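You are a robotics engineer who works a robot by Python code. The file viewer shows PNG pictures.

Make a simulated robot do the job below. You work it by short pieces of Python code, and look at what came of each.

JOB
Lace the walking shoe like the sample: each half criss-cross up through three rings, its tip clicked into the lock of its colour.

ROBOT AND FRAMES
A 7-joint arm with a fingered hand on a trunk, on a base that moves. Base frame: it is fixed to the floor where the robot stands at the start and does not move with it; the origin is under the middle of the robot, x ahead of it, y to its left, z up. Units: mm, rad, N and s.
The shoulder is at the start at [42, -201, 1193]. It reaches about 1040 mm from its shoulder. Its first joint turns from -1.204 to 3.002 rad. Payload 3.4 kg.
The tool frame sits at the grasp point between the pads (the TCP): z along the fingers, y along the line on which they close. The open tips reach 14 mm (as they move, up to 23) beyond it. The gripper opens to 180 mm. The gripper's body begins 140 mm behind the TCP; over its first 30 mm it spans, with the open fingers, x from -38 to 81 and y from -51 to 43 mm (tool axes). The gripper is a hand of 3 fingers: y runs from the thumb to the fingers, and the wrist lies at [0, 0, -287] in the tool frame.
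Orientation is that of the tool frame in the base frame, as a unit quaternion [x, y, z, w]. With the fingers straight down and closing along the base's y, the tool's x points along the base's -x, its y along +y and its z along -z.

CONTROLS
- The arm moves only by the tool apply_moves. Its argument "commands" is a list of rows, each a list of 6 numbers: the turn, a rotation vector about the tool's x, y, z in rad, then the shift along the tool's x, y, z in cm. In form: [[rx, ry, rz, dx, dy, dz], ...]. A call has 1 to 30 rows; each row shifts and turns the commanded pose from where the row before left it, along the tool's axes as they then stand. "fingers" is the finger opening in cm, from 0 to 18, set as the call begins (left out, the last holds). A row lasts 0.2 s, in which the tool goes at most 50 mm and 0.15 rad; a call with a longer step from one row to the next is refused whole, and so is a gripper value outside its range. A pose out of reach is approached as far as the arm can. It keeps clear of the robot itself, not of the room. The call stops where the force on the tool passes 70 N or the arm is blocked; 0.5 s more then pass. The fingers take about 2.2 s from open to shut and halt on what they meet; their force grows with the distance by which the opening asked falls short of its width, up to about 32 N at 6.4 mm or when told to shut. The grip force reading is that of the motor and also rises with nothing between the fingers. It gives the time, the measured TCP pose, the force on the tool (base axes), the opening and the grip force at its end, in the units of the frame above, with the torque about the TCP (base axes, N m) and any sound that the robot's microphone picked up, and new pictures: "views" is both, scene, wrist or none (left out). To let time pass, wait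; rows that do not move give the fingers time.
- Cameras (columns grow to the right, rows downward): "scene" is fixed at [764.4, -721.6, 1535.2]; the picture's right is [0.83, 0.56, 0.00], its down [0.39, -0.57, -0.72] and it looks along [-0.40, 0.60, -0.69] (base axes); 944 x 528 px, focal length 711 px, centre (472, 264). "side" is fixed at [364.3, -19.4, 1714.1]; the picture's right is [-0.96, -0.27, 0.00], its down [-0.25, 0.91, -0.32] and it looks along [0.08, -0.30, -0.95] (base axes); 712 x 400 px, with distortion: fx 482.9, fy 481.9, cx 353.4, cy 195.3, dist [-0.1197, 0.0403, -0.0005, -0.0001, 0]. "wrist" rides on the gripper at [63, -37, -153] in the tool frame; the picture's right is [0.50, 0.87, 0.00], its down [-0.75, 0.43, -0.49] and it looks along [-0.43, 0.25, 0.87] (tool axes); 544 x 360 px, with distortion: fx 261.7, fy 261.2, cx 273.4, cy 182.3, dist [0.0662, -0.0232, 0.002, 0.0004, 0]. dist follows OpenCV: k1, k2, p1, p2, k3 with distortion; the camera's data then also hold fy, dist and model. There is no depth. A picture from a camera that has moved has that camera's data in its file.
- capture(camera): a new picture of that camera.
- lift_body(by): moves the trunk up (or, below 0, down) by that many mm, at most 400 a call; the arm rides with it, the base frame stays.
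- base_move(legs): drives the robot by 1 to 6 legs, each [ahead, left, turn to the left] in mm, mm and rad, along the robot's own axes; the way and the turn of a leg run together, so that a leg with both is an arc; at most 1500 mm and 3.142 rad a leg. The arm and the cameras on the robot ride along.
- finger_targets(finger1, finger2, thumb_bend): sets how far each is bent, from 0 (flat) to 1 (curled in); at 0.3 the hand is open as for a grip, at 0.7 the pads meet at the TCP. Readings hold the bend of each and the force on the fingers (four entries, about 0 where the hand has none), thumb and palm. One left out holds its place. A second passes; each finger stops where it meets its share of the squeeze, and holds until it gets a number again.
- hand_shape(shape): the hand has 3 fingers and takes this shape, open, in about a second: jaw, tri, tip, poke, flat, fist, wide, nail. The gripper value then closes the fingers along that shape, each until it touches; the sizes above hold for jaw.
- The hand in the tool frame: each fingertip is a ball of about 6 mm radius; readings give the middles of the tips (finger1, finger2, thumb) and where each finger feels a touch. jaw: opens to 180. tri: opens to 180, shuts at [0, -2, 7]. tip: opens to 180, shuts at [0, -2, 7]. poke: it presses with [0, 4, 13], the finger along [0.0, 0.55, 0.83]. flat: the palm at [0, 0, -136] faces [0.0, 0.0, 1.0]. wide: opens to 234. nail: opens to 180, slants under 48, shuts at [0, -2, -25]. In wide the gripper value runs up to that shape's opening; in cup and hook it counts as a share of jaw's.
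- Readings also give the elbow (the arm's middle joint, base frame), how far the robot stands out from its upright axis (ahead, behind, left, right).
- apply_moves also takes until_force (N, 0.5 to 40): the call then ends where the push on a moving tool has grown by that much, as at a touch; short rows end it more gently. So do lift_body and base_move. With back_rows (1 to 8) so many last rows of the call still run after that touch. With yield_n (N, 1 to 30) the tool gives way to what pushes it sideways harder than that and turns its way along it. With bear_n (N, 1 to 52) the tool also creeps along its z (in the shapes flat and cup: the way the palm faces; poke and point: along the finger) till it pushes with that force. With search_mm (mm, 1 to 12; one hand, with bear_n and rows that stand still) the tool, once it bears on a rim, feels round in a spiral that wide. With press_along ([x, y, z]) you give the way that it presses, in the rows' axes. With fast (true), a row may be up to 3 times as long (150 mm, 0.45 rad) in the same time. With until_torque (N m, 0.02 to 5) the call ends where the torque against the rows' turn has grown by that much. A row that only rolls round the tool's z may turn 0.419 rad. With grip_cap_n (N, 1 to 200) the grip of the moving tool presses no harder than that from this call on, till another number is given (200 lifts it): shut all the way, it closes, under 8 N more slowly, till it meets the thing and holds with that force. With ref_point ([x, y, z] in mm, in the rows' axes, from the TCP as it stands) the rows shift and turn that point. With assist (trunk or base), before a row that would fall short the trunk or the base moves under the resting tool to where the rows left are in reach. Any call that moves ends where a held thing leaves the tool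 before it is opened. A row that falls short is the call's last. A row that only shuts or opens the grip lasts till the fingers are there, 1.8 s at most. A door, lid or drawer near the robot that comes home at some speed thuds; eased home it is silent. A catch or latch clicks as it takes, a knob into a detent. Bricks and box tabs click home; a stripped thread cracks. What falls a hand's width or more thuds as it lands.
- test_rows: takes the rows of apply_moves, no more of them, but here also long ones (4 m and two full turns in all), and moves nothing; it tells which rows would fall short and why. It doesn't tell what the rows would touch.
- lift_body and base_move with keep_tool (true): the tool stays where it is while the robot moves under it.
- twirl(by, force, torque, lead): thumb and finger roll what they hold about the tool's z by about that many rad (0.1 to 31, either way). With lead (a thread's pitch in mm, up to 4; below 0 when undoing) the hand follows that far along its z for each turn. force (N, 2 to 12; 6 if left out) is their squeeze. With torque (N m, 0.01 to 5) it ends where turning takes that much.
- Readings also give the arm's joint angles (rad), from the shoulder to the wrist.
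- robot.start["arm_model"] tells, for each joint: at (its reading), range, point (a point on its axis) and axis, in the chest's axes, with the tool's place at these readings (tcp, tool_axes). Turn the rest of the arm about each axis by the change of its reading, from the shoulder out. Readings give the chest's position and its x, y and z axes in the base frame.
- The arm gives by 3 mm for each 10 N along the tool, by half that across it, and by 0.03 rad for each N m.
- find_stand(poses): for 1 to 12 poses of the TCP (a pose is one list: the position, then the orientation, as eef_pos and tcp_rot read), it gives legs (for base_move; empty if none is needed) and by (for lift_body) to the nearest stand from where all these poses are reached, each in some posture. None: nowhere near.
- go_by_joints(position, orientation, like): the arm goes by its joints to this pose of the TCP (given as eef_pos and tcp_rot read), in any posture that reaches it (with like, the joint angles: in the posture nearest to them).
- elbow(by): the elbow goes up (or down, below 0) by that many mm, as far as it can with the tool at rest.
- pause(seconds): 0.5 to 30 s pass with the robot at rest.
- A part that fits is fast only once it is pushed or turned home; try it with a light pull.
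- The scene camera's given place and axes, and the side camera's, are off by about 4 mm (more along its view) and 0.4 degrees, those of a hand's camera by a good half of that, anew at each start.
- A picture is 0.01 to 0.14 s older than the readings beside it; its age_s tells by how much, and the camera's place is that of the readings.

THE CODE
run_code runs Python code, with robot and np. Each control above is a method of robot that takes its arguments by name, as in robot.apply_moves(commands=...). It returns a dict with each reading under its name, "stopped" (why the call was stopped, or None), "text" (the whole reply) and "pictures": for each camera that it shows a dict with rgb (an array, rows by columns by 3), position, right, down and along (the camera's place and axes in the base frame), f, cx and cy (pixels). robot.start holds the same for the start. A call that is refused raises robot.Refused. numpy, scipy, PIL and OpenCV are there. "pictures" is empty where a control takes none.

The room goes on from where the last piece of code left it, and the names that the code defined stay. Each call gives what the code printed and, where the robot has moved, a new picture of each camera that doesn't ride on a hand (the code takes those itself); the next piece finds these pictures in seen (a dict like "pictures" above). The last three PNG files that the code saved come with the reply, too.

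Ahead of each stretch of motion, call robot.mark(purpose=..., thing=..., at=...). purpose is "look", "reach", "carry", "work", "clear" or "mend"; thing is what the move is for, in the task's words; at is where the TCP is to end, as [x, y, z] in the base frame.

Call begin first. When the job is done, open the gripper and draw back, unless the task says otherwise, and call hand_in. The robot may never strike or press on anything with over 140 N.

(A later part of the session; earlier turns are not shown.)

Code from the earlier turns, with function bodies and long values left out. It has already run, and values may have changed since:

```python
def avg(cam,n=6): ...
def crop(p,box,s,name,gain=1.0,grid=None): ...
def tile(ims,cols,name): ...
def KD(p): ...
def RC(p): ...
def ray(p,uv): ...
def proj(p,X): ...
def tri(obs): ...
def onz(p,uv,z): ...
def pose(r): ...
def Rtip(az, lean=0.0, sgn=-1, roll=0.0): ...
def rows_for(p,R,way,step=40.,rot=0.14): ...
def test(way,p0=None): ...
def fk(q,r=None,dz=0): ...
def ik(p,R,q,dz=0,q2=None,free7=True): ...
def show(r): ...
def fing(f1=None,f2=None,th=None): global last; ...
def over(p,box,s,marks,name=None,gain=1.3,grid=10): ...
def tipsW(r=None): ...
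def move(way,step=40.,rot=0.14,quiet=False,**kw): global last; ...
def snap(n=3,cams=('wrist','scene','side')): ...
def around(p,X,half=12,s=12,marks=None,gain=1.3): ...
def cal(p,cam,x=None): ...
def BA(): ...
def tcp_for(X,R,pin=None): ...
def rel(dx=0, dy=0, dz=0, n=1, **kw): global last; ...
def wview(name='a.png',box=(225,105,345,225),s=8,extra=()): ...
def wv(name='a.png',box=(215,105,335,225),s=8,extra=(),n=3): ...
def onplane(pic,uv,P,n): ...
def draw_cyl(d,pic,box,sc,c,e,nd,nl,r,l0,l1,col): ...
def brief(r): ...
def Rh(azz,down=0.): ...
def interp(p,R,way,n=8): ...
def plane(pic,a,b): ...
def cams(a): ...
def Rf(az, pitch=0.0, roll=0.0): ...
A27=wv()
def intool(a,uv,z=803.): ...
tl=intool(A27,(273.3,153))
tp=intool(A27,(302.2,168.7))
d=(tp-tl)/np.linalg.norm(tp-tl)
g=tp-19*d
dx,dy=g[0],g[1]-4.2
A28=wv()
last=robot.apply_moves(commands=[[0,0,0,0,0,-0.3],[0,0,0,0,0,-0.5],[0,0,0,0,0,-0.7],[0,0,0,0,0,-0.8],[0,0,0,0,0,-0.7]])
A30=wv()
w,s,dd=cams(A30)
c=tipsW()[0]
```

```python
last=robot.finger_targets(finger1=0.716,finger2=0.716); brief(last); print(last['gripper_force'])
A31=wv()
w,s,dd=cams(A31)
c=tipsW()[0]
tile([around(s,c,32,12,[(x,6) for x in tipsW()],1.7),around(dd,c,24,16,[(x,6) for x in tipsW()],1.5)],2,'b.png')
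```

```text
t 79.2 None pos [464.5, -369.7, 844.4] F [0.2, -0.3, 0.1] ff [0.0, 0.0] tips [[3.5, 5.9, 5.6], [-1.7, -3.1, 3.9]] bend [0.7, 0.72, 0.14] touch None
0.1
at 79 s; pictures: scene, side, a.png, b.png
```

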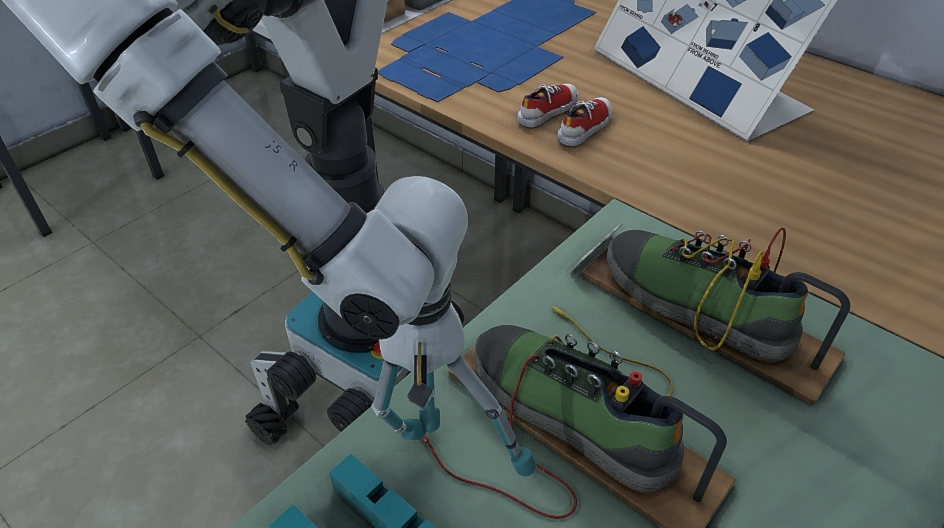

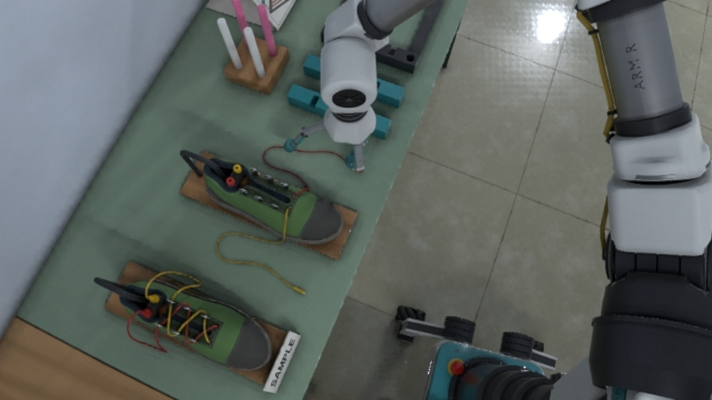

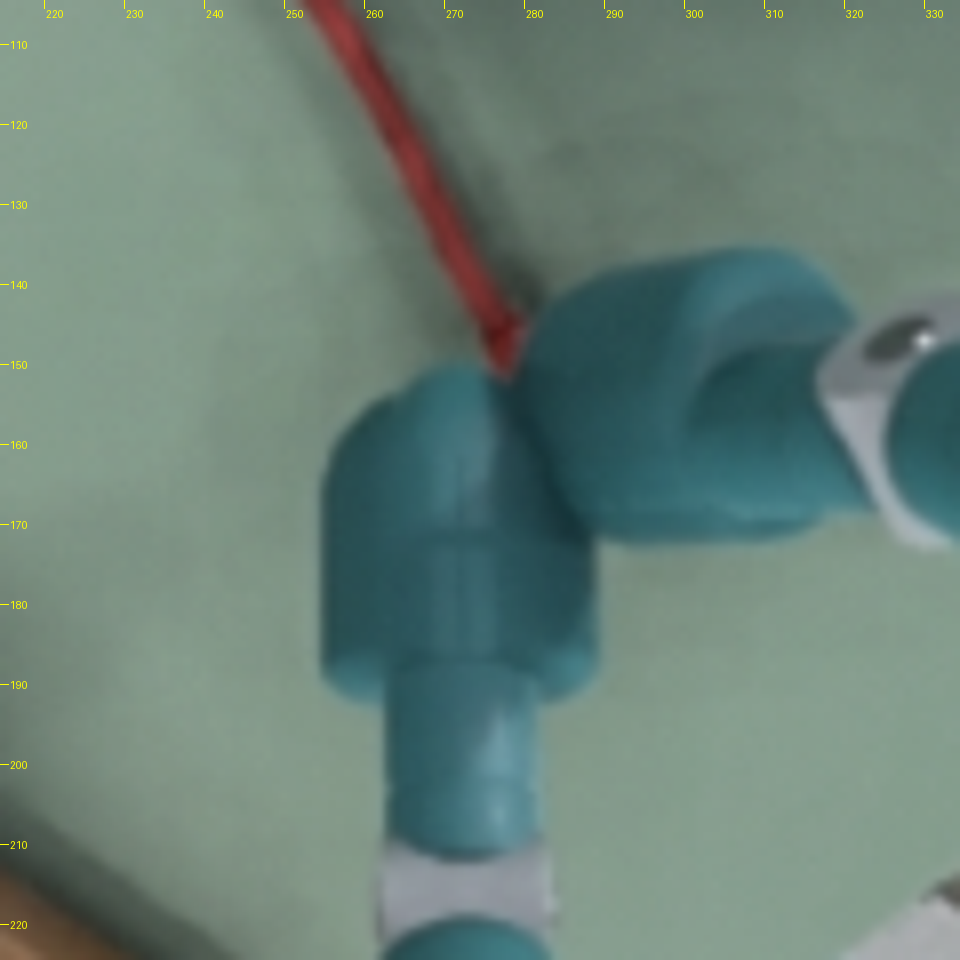

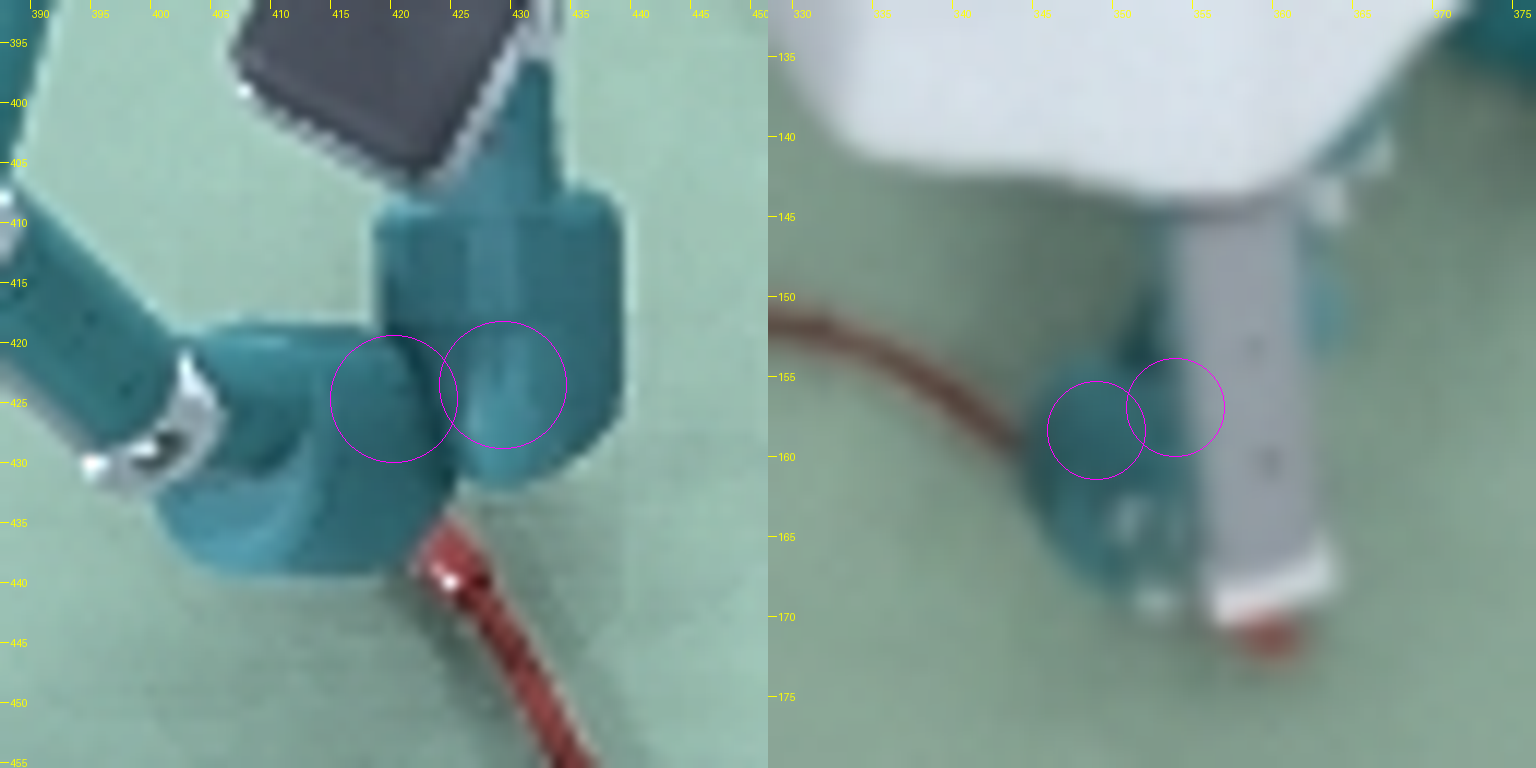

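```python
robot.mark(purpose='mend',thing='red lace tip',at=[460,-365,816])
last=robot.finger_targets(finger1=0.66,finger2=0.66); brief(last)
A32=wv()
```

```text
t 80.0 None pos [464.6, -369.7, 844.4] F [-0.2, -0.8, 0.2] ff [0.1, 0.0] tips [[13.3, 8.0, 6.8], [-12.7, 6.5, 7.0]] bend [0.66, 0.66, 0.14] touch None
at 82 s; pictures: scene, side, a.png
```

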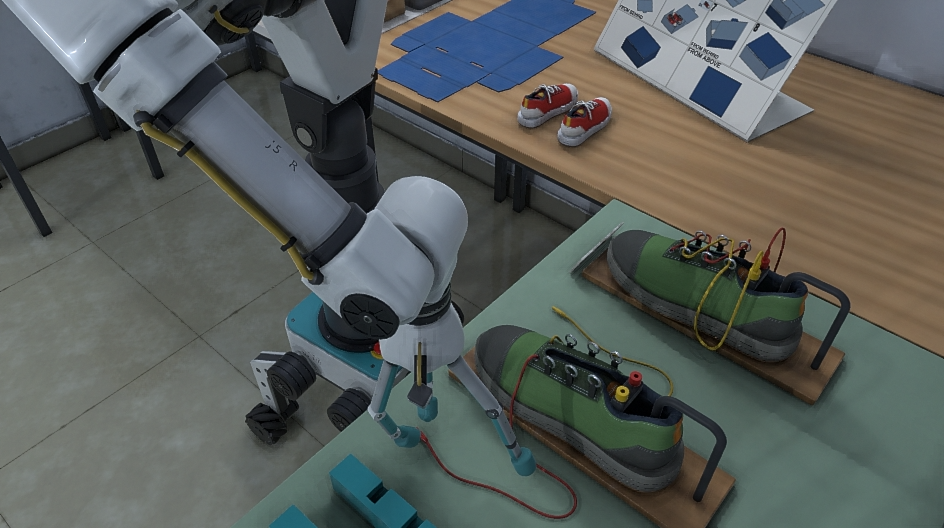

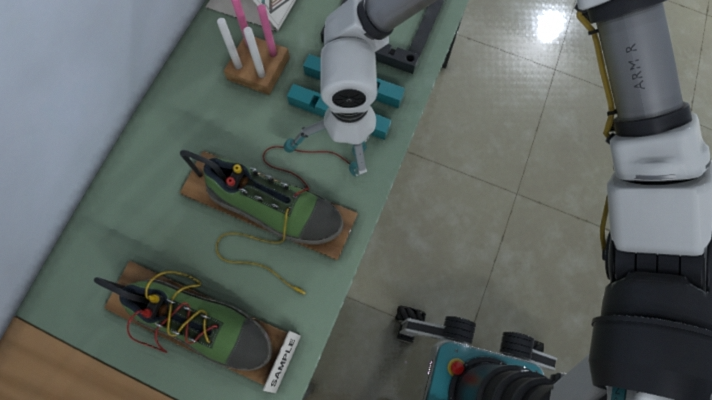

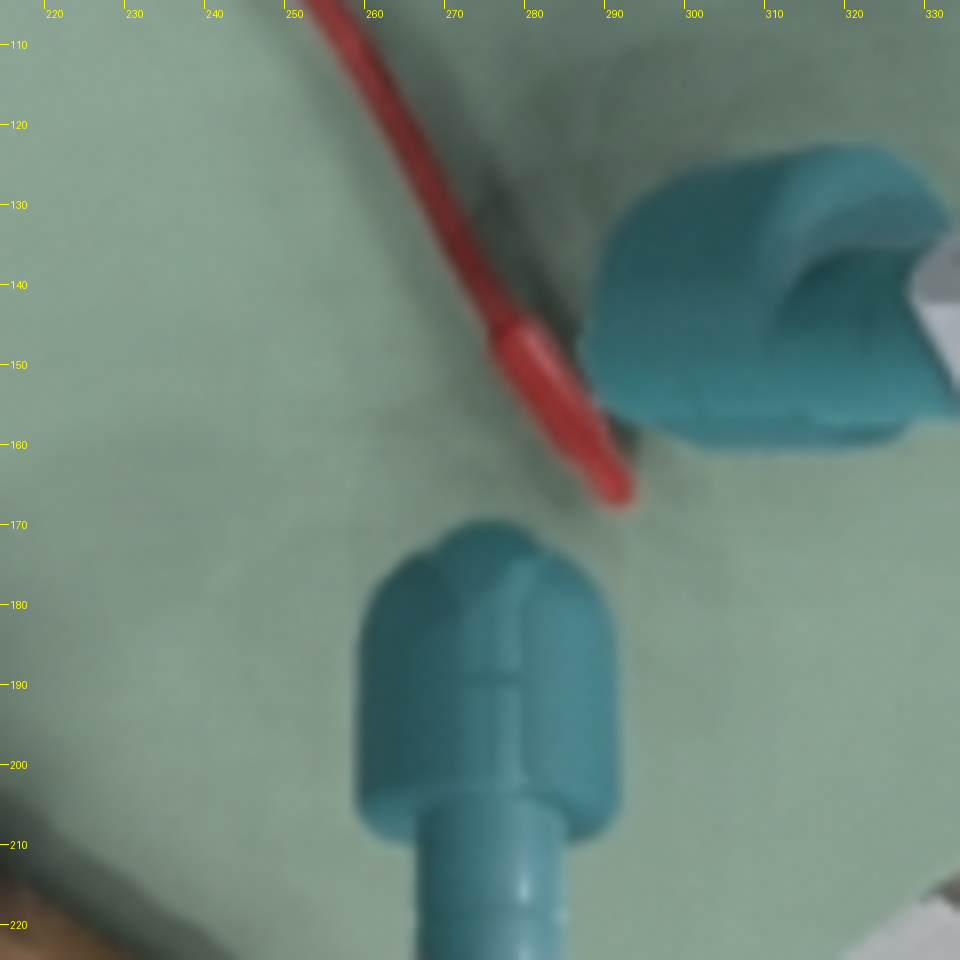

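```python
def aglet(a,tipuv,tailuv,z=803.):
    w=cal(a['wrist'],'wrist'); t=onz(w,tipuv,z); b=onz(w,tailuv,z); d=(t-b)/np.linalg.norm(t-b)
    az=np.degrees(np.arctan2(d[1],d[0]))%360; print('tip',t,'tail',b,'len',round(np.linalg.norm(t-b),1),'az',round(az,1)); return t,d,az
tip,d,az=aglet(A32,(292.5,167.8),(277.3,144.5))
R=Rf(az); t=tip-27*d; print(t)
robot.mark(purpose='reach',thing='red lace tip',at=[float(t[0]),float(t[1]),816])
test([((t[0],t[1],820),R)])
move([((t[0],t[1],828),R),((t[0],t[1],818),R,5)],step=10,grip_cap_n=16)
A33=wv()
```

```text
tip [ 438.15 -360.65  803.  ] tail [ 460.51 -369.56  803.  ] len 24.1 az 158.3
[ 463.24 -370.64  803.  ]
every row is in reach
fingertips at the last pose, as now bent (base frame): [[451.0, -381.0, 814.0], [462.0, -357.0, 814.0], [573.0, -415.0, 823.0]]
t 83.9 stop None pos [463.2, -371.4, 820.0] F [-0.4, 0.9, 0.2] T [0.0, -0.01, -0.01]
 bend [0.66, 0.66, 0.14] ff [0.1, 0.0, 0.0, 0.0, 0.1, 0.1] tips [[13.3, 8.0, 6.8], [-12.7, 6.5, 7.0], [-0.3, -117.9, -2.5]] w 111.8 gf 0.1
 q [-0.653, 2.347, 0.01, 1.838, -1.033, 0.682, 0.703] elbow [243.2, -475.4, 1374.0]
  joints allow a turn about the tool's z of [2.618, -3.84]
  err [-0.04 -0.76  2.  ] [ 0.03 -0.25 -0.05]
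at 84 s; pictures: scene, side, a.png
```

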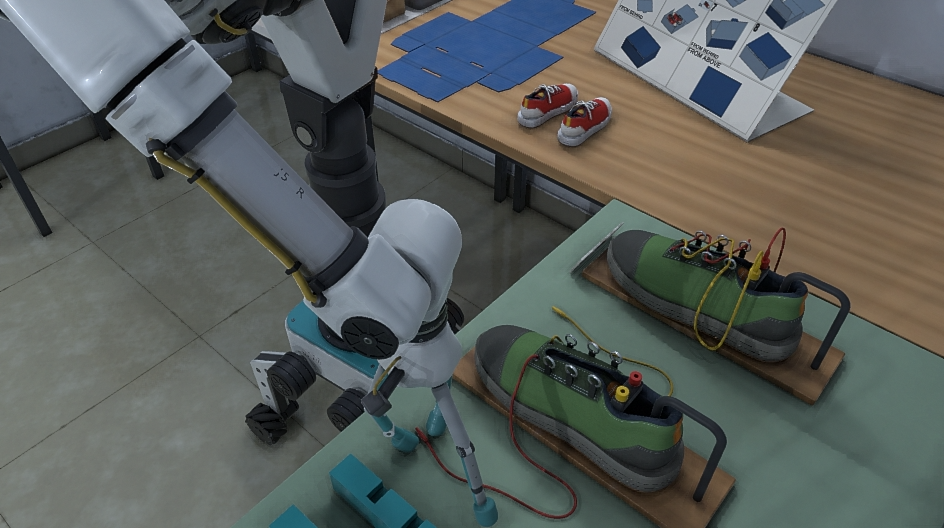

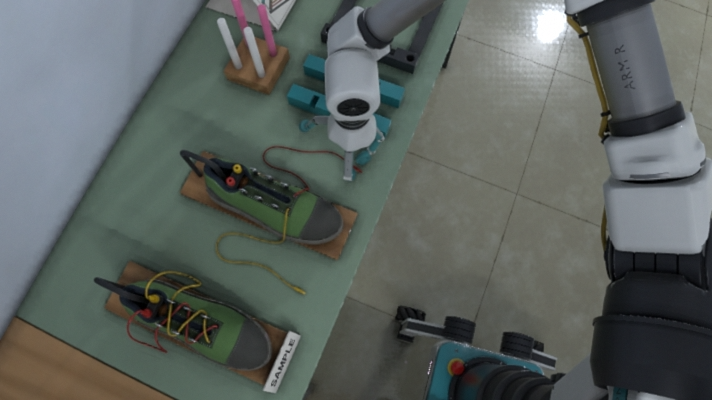

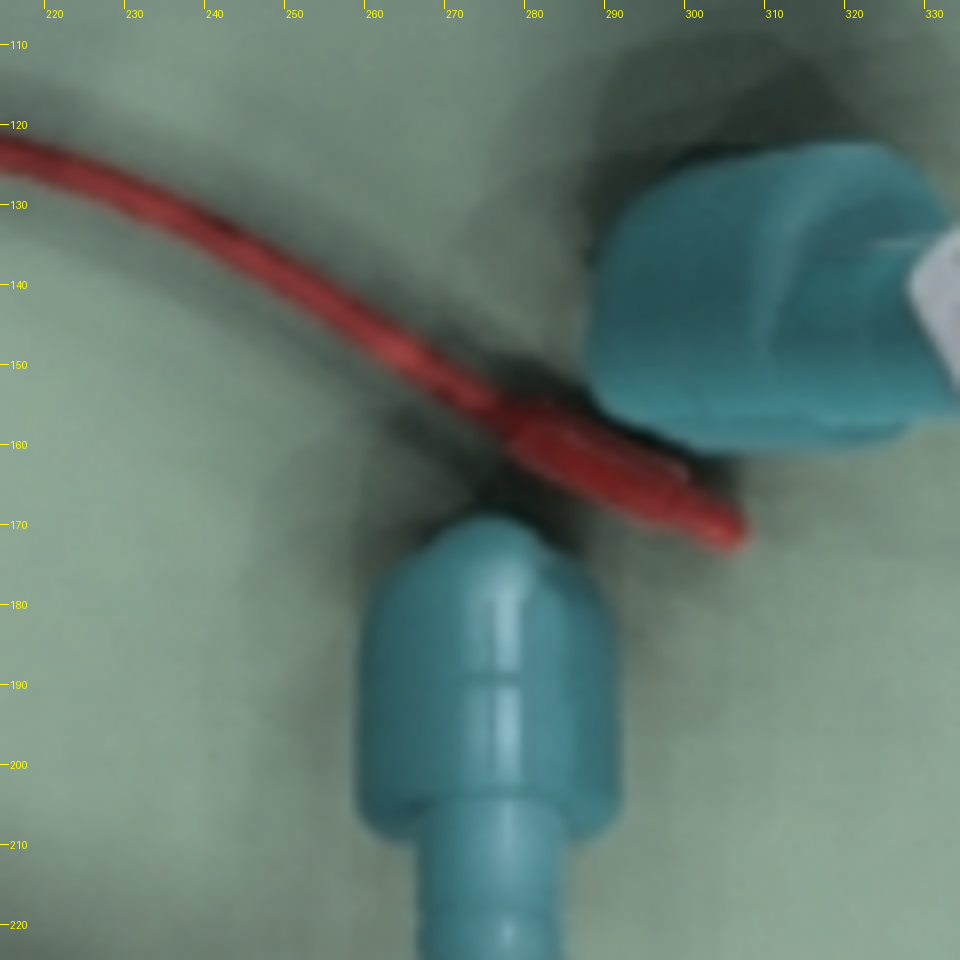

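```python
tl=intool(A33,(277.3,156.8)); tp=intool(A33,(307.8,171.6)); print(tl,tp)
def touchdown(dx=0,dy=0,pre=1.0):
    global last
    last=robot.apply_moves(commands=[[0,0,0,dx/10,dy/10,pre/10]]+[[0,0,0,0,0,0.05]]*12+[[0,0,0,0,0,-0.12]],until_force=1.0,back_rows=1); brief(last)
    for i in range(4):
        if max(last['finger forces'][:2])<0.25: break
        last=robot.apply_moves(commands=[[0,0,0,0,0,-0.04]]); brief(last)
touchdown(0.0,tp[1]-27)
A34=snap(cams=('wrist',))
last=robot.finger_targets(finger1=0.725,finger2=0.725); brief(last)
A35=wv()
over(cal(A34['wrist'],'wrist'),(235,125,335,205),8,[],'b.png')
```

```text
[-2.14  1.92 17.  ] [-1.19 26.86 16.9 ]
t 86.7 None pos [463.5, -371.7, 815.4] F [0.6, 0.4, 1.1] ff [0.0, 0.0] tips [[13.3, 8.0, 6.8], [-12.7, 6.5, 7.0]] bend [0.66, 0.66, 0.14] touch None
t 87.6 None pos [464.0, -371.6, 817.1] F [0.2, -0.9, 0.2] ff [0.0, 0.0] tips [[5.6, 0.7, 6.1], [-4.9, 0.6, 4.5]] bend [0.71, 0.71, 0.14] touch None
at 88 s; pictures: scene, side, a.png, b.png
```

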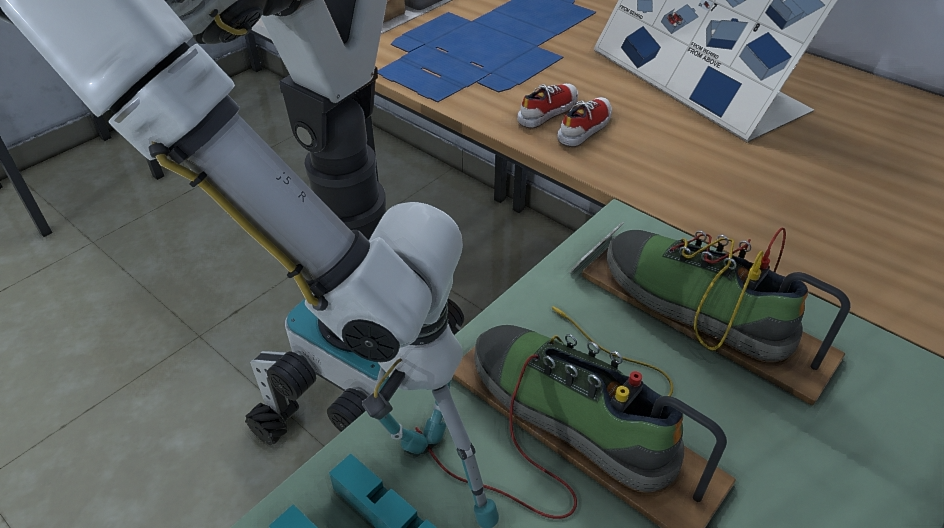

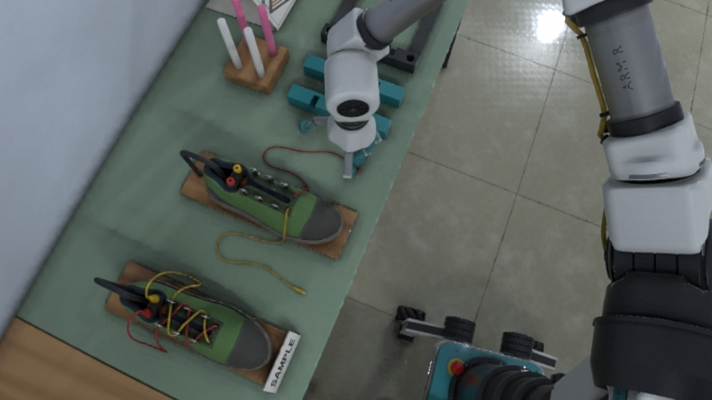

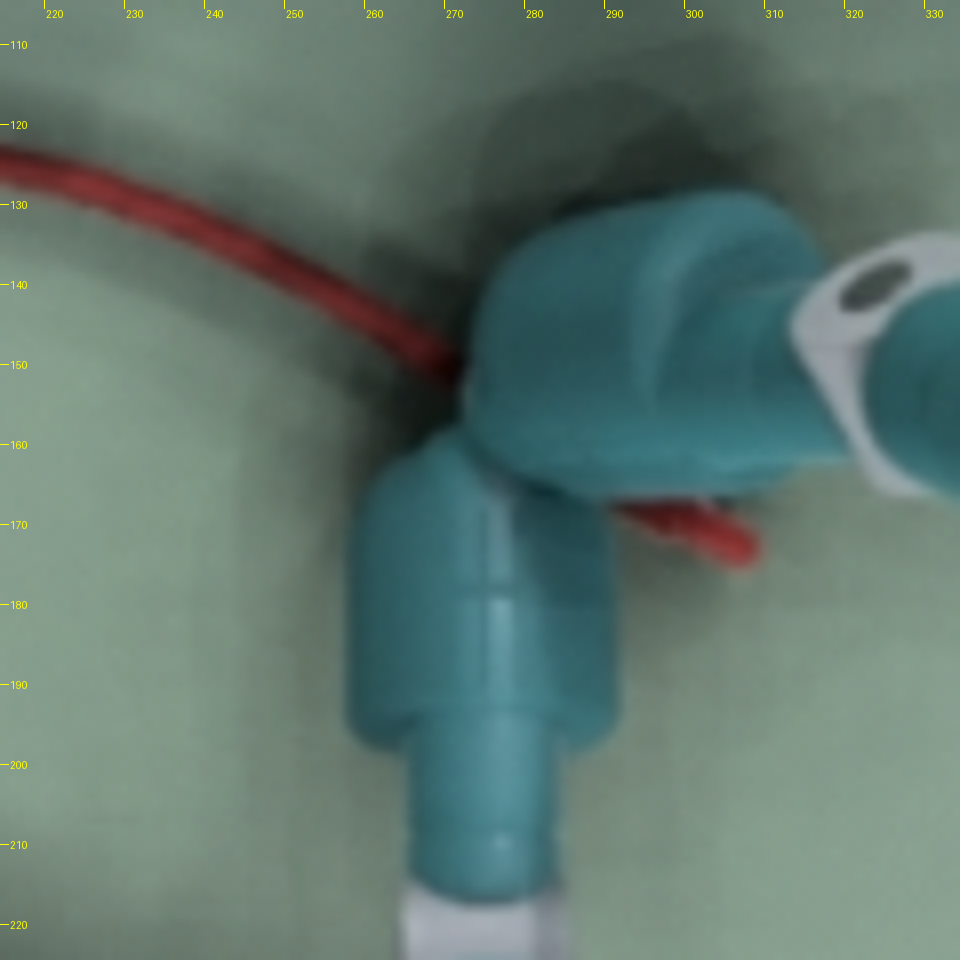

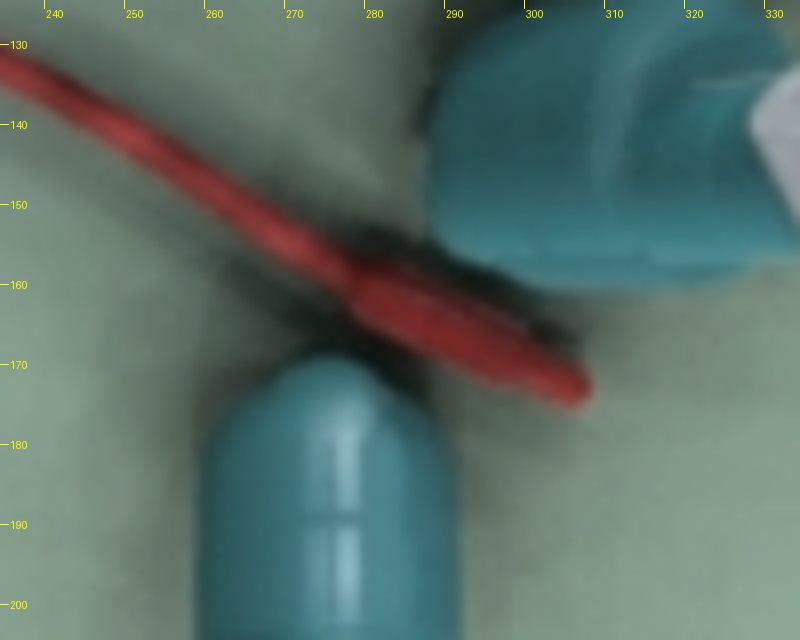

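```python
robot.mark(purpose='mend',thing='red lace tip',at=[461,-370,815])
last=robot.finger_targets(finger1=0.665,finger2=0.665); brief(last)
A36=snap(cams=('wrist',))
tp=intool(A35,(309.5,174.3)); print(tp)
def touchdown(dx=0,dy=0,pre=0.0,back=1.0):
    global last
    last=robot.apply_moves(commands=[[0,0,0,dx/10,dy/10,pre/10]]+[[0,0,0,0,0,0.04]]*24+[[0,0,0,0,0,-back/10]],until_force=1.0,back_rows=1); brief(last)
    for i in range(4):
        if max(last['finger forces'][:2])<0.25: break
        last=robot.apply_moves(commands=[[0,0,0,0,0,-0.03]]); brief(last)
touchdown(-0.5,tp[1]-25.3)
A37=wv('b.png',box=(235,125,335,205))
```

```text
t 88.5 None pos [464.0, -371.7, 817.0] F [-1.3, 0.9, 0.5] ff [0.0, 0.0] tips [[12.5, 6.8, 6.4], [-13.3, 6.7, 6.6]] bend [0.66, 0.66, 0.14] touch None
[-1.49 28.75 13.99]
t 91.4 stopped in row 26: the held thing left the tool; the commanded pose is now the measured one pos [461.1, -370.7, 815.9] F [-0.2, -0.1, 0.7] ff [0.1, 0.0] tips [[12.8, 6.5, 7.7], [-13.5, 7.8, 7.3]] bend [0.66, 0.66, 0.14] touch None
at 91 s; pictures: scene, side, b.png
```

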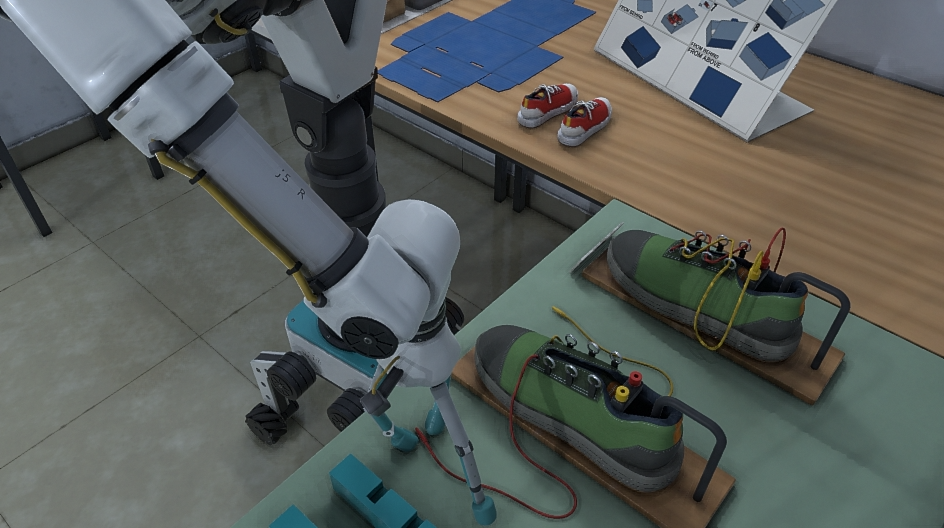

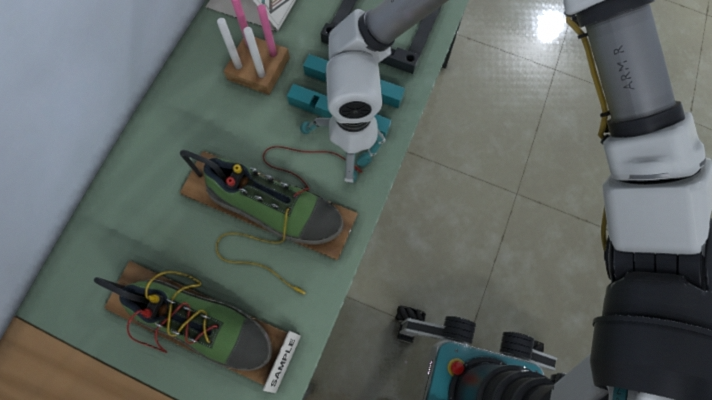

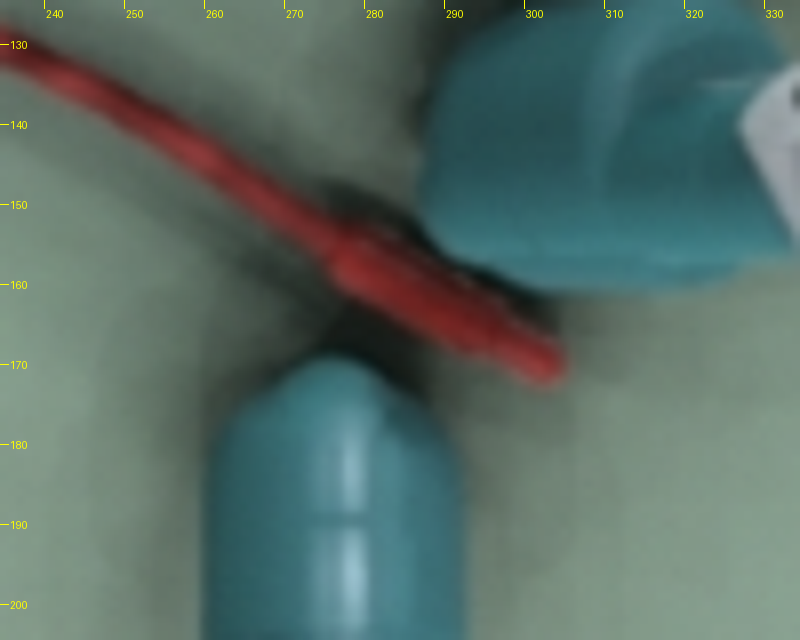

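```python
print(intool(A37,(305,171)),intool(A37,(275.8,155.3)))
robot.mark(purpose='reach',thing='red lace tip',at=[461,-371,816])
last=robot.finger_targets(finger1=0.725,finger2=0.725); brief(last)
A38=wv()
```

```text
[ 0.56 24.82 12.8 ] [ 0.71  0.85 12.9 ]
t 92.7 None pos [460.9, -370.1, 815.9] F [0.1, -0.9, 0.7] ff [7.9, 8.8] tips [[4.1, -0.1, 5.2], [-5.3, 4.3, 5.5]] bend [0.71, 0.7, 0.14] touch [[2.1, 3.0, 12.2], [-3.0, 2.7, 11.8], None]
at 93 s; pictures: scene, side, a.png
```

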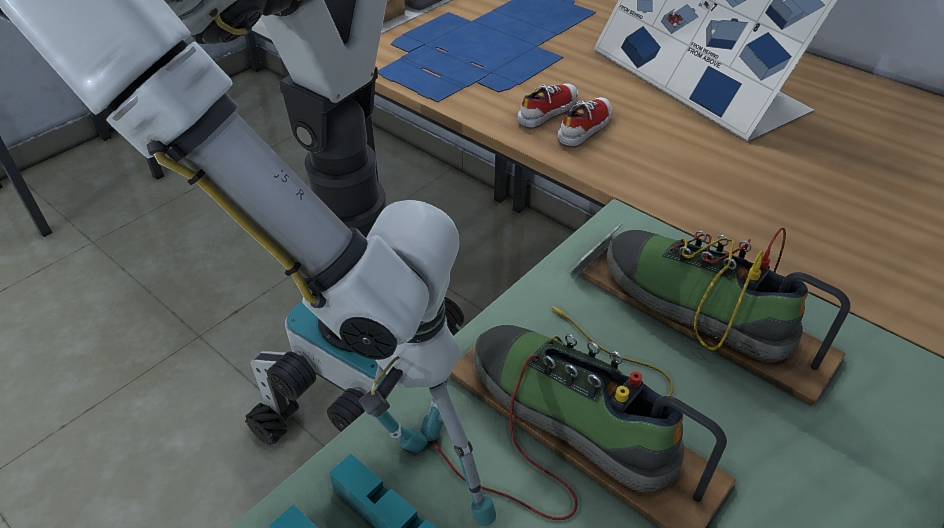

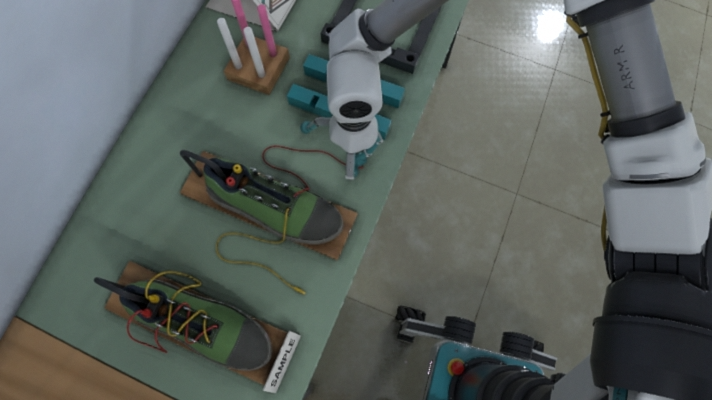

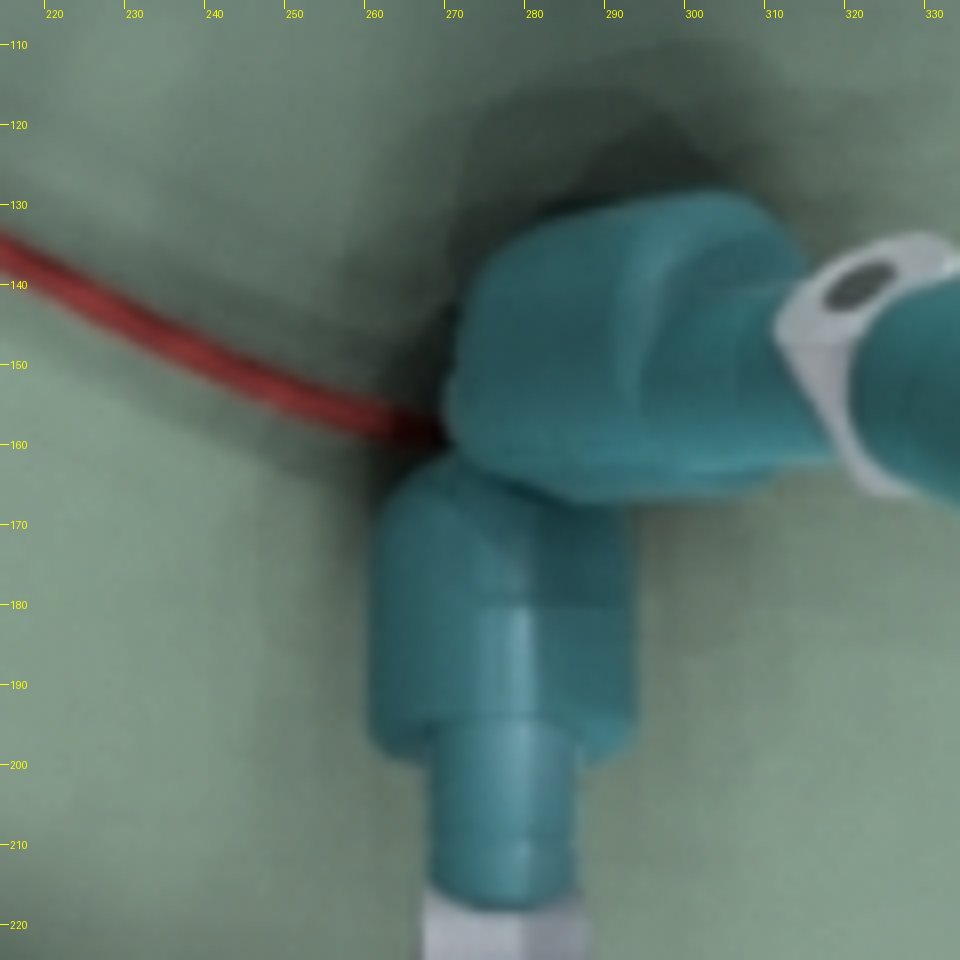

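```python
def redline(pic,xs,y0,y1,col='red'):
    a=pic['rgb'].astype(float)
    m=(a[...,0]-a[...,1]) if col=='red' else ((a[...,0]+a[...,1])/2-a[...,2]-15)
    out=[]
    for x in xs:
        v=np.clip(m[y0:y1,x],0,None)
        if v.max()>8:
            v=np.where(v>0.3*v.max(),v,0); out.append((x,y0+(v*np.arange(y1-y0)).sum()/v.sum()))
    return out
L=redline(A38['wrist'],range(225,269,4),130,170)
for uv in L: print(np.round(uv,1),intool(A38,uv,802.5))
robot.mark(purpose='carry',thing='red lace tip',at=[470,-365,850])
last=robot.apply_moves(commands=[[0,0,0,0,0,-0.4],[0,0,0,0,0,-0.8],[0,0,0,0,0,-1.0],[0,0,0,0,0,-1.0]]); brief(last)
A39=wv()
w,s,dd=cams(A39)
c=tipsW()[0]
tile([around(s,c,32,12,[(x,6) for x in tipsW()],1.7),around(dd,c,24,16,[(x,6) for x in tipsW()],1.5)],2,'b.png')
```

```text
[225.  141.6] [ -8.46 -33.87  13.55]
[229.  143.6] [ -8.44 -30.94  13.54]
[233.  145.9] [ -8.59 -27.9   13.53]
[237.  147.7] [ -8.38 -25.01  13.52]
[241.  149.6] [ -8.23 -22.06  13.5 ]
[245.  151.6] [ -8.2  -19.03  13.49]
[249.  153.4] [ -8.   -16.05  13.48]
[253.  154.9] [ -7.62 -13.15  13.47]
[257.  155.9] [ -6.96 -10.38  13.46]
[261.  156.9] [-6.21 -7.64 13.44]
[265.  157.8] [-5.45 -4.89 13.43]
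t 94.1 None pos [460.3, -370.2, 846.5] F [-0.4, -0.5, -0.2] ff [7.3, 8.5] tips [[4.1, -0.1, 5.2], [-3.9, 4.5, 5.7]] bend [0.71, 0.7, 0.14] touch [[0.5, 3.1, 11.9], [-3.1, 4.1, 12.5], None]
at 94 s; pictures: scene, side, a.png, b.png
```

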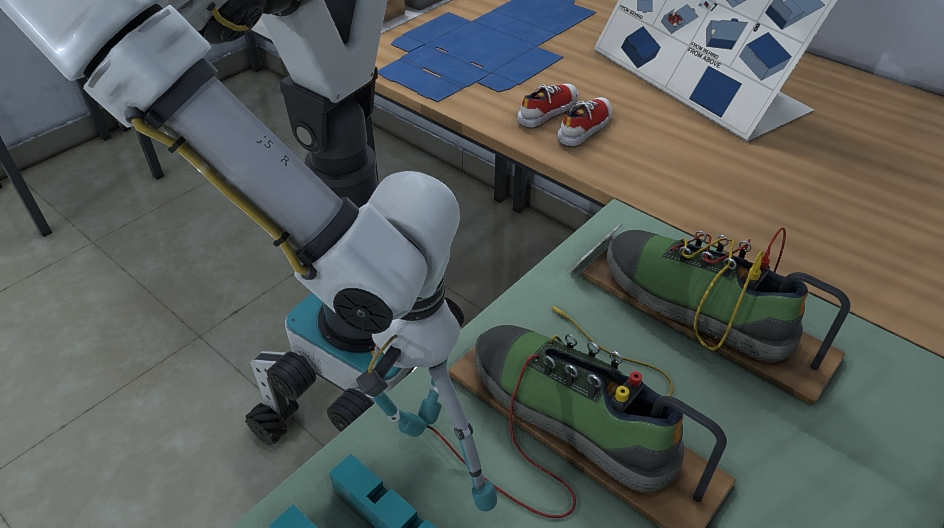

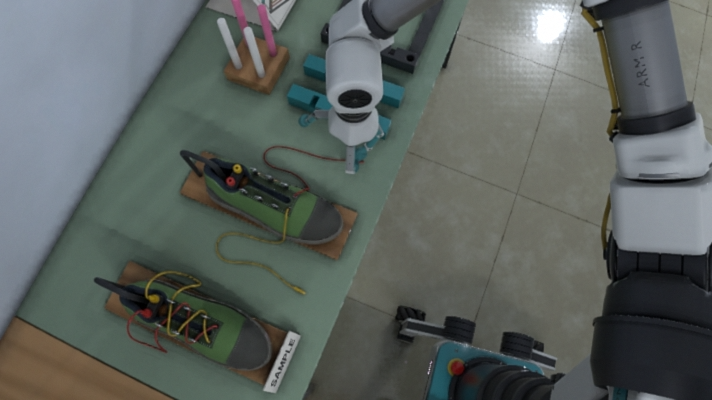

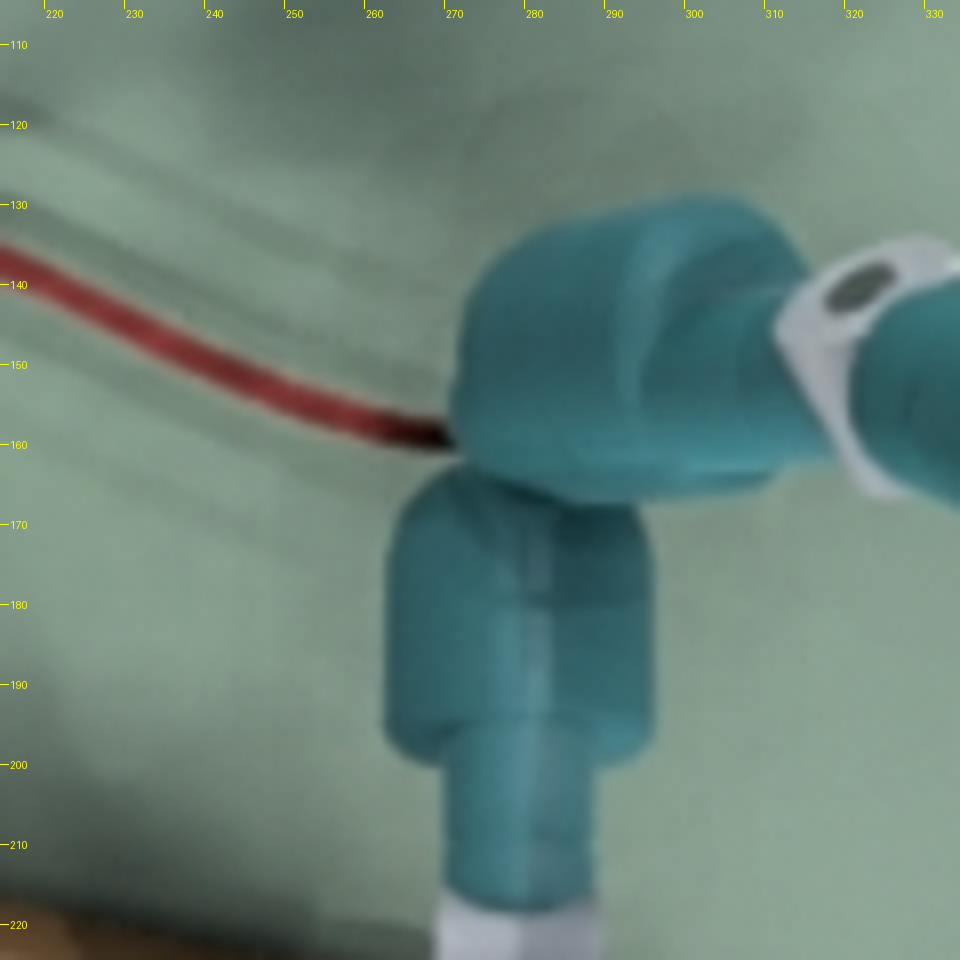

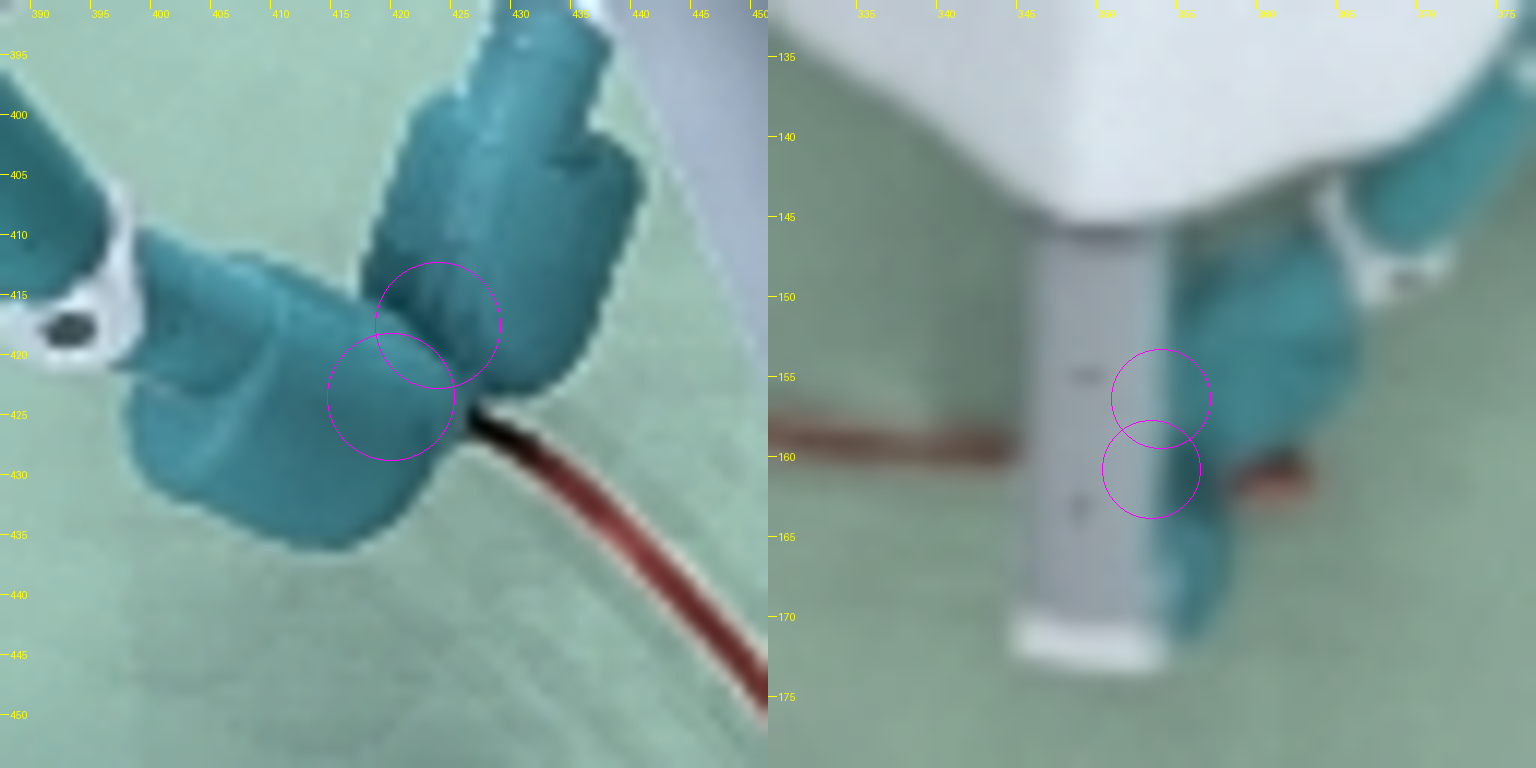

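```python
p,R=pose(A39['r'])
X,r=tri([(w,(268,158.8)),(s,(428,425.8))]); print('exit',R.T@(X-p),r)
X,r=tri([(w,(255,156)),(s,(436.5,431.5))]); print('lace',R.T@(X-p),r)
for zt in (9,12,15): print(R.T@(onz(dd,(363.6,161.8),p[2]-zt)-p))
move([((490,-350,890),Rf(110)),((520,-320,935),Rf(62,8))],step=20,rot=0.14)
ims=[]
for i in range(3):
    r=robot.capture(camera='wrist'); ims.append(crop(r['pictures']['wrist'],(235,120,335,220),5,None,1.3,10))
tile(ims,3,'c.png')
A40=snap()
w,s,dd=cams(A40)
crop(w,(0,0,544,360),2.2,'a.png',1.2,20)
c=tipsW()[0]
tile([around(s,c,32,12,[(x,6) for x in tipsW()],1.7),around(dd,c,24,16,[(x,6) for x in tipsW()],1.5)],2,'b.png')
```

```text
exit [-4.47 -3.28 12.34] [array([ 0.17, -0.65]), array([ 0.25, -0.33])]
lace [-10.71 -10.76  20.28] [array([ 0.07, -0.27]), array([ 0.11, -0.14])]
[ 7.64 20.71  8.9 ]
[ 8.67 20.04 11.9 ]
[ 9.7  19.37 14.9 ]
t 96.2 stop stopped in row 9: the held thing left the tool; the commanded pose is now the measured one pos [487.4, -350.9, 888.3] F [0.8, 0.2, -0.5] T [0.0, -0.02, -0.02]
 bend [0.76, 0.73, 0.14] ff [0.0, 0.0, 0.0, 0.0, 0.1, 0.1] tips [[-10.6, -4.7, -1.5], [7.4, 7.3, 2.3], [-0.3, -117.9, -2.5]] w 99.6 gf 0.1
 q [-0.56, 2.356, 0.106, 1.808, -0.983, 0.869, 1.51] elbow [230.1, -473.9, 1393.5]
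  joints allow a turn about the tool's z of [1.745, -4.538]
  stopped in row 9 the held thing left the tool; the commanded pose is now the measured one
  err [-32.6 -30.9 -46.7] [ 8.11 -0.51 50.07]
at 96 s; pictures: scene, side, c.png, a.png, b.png
```

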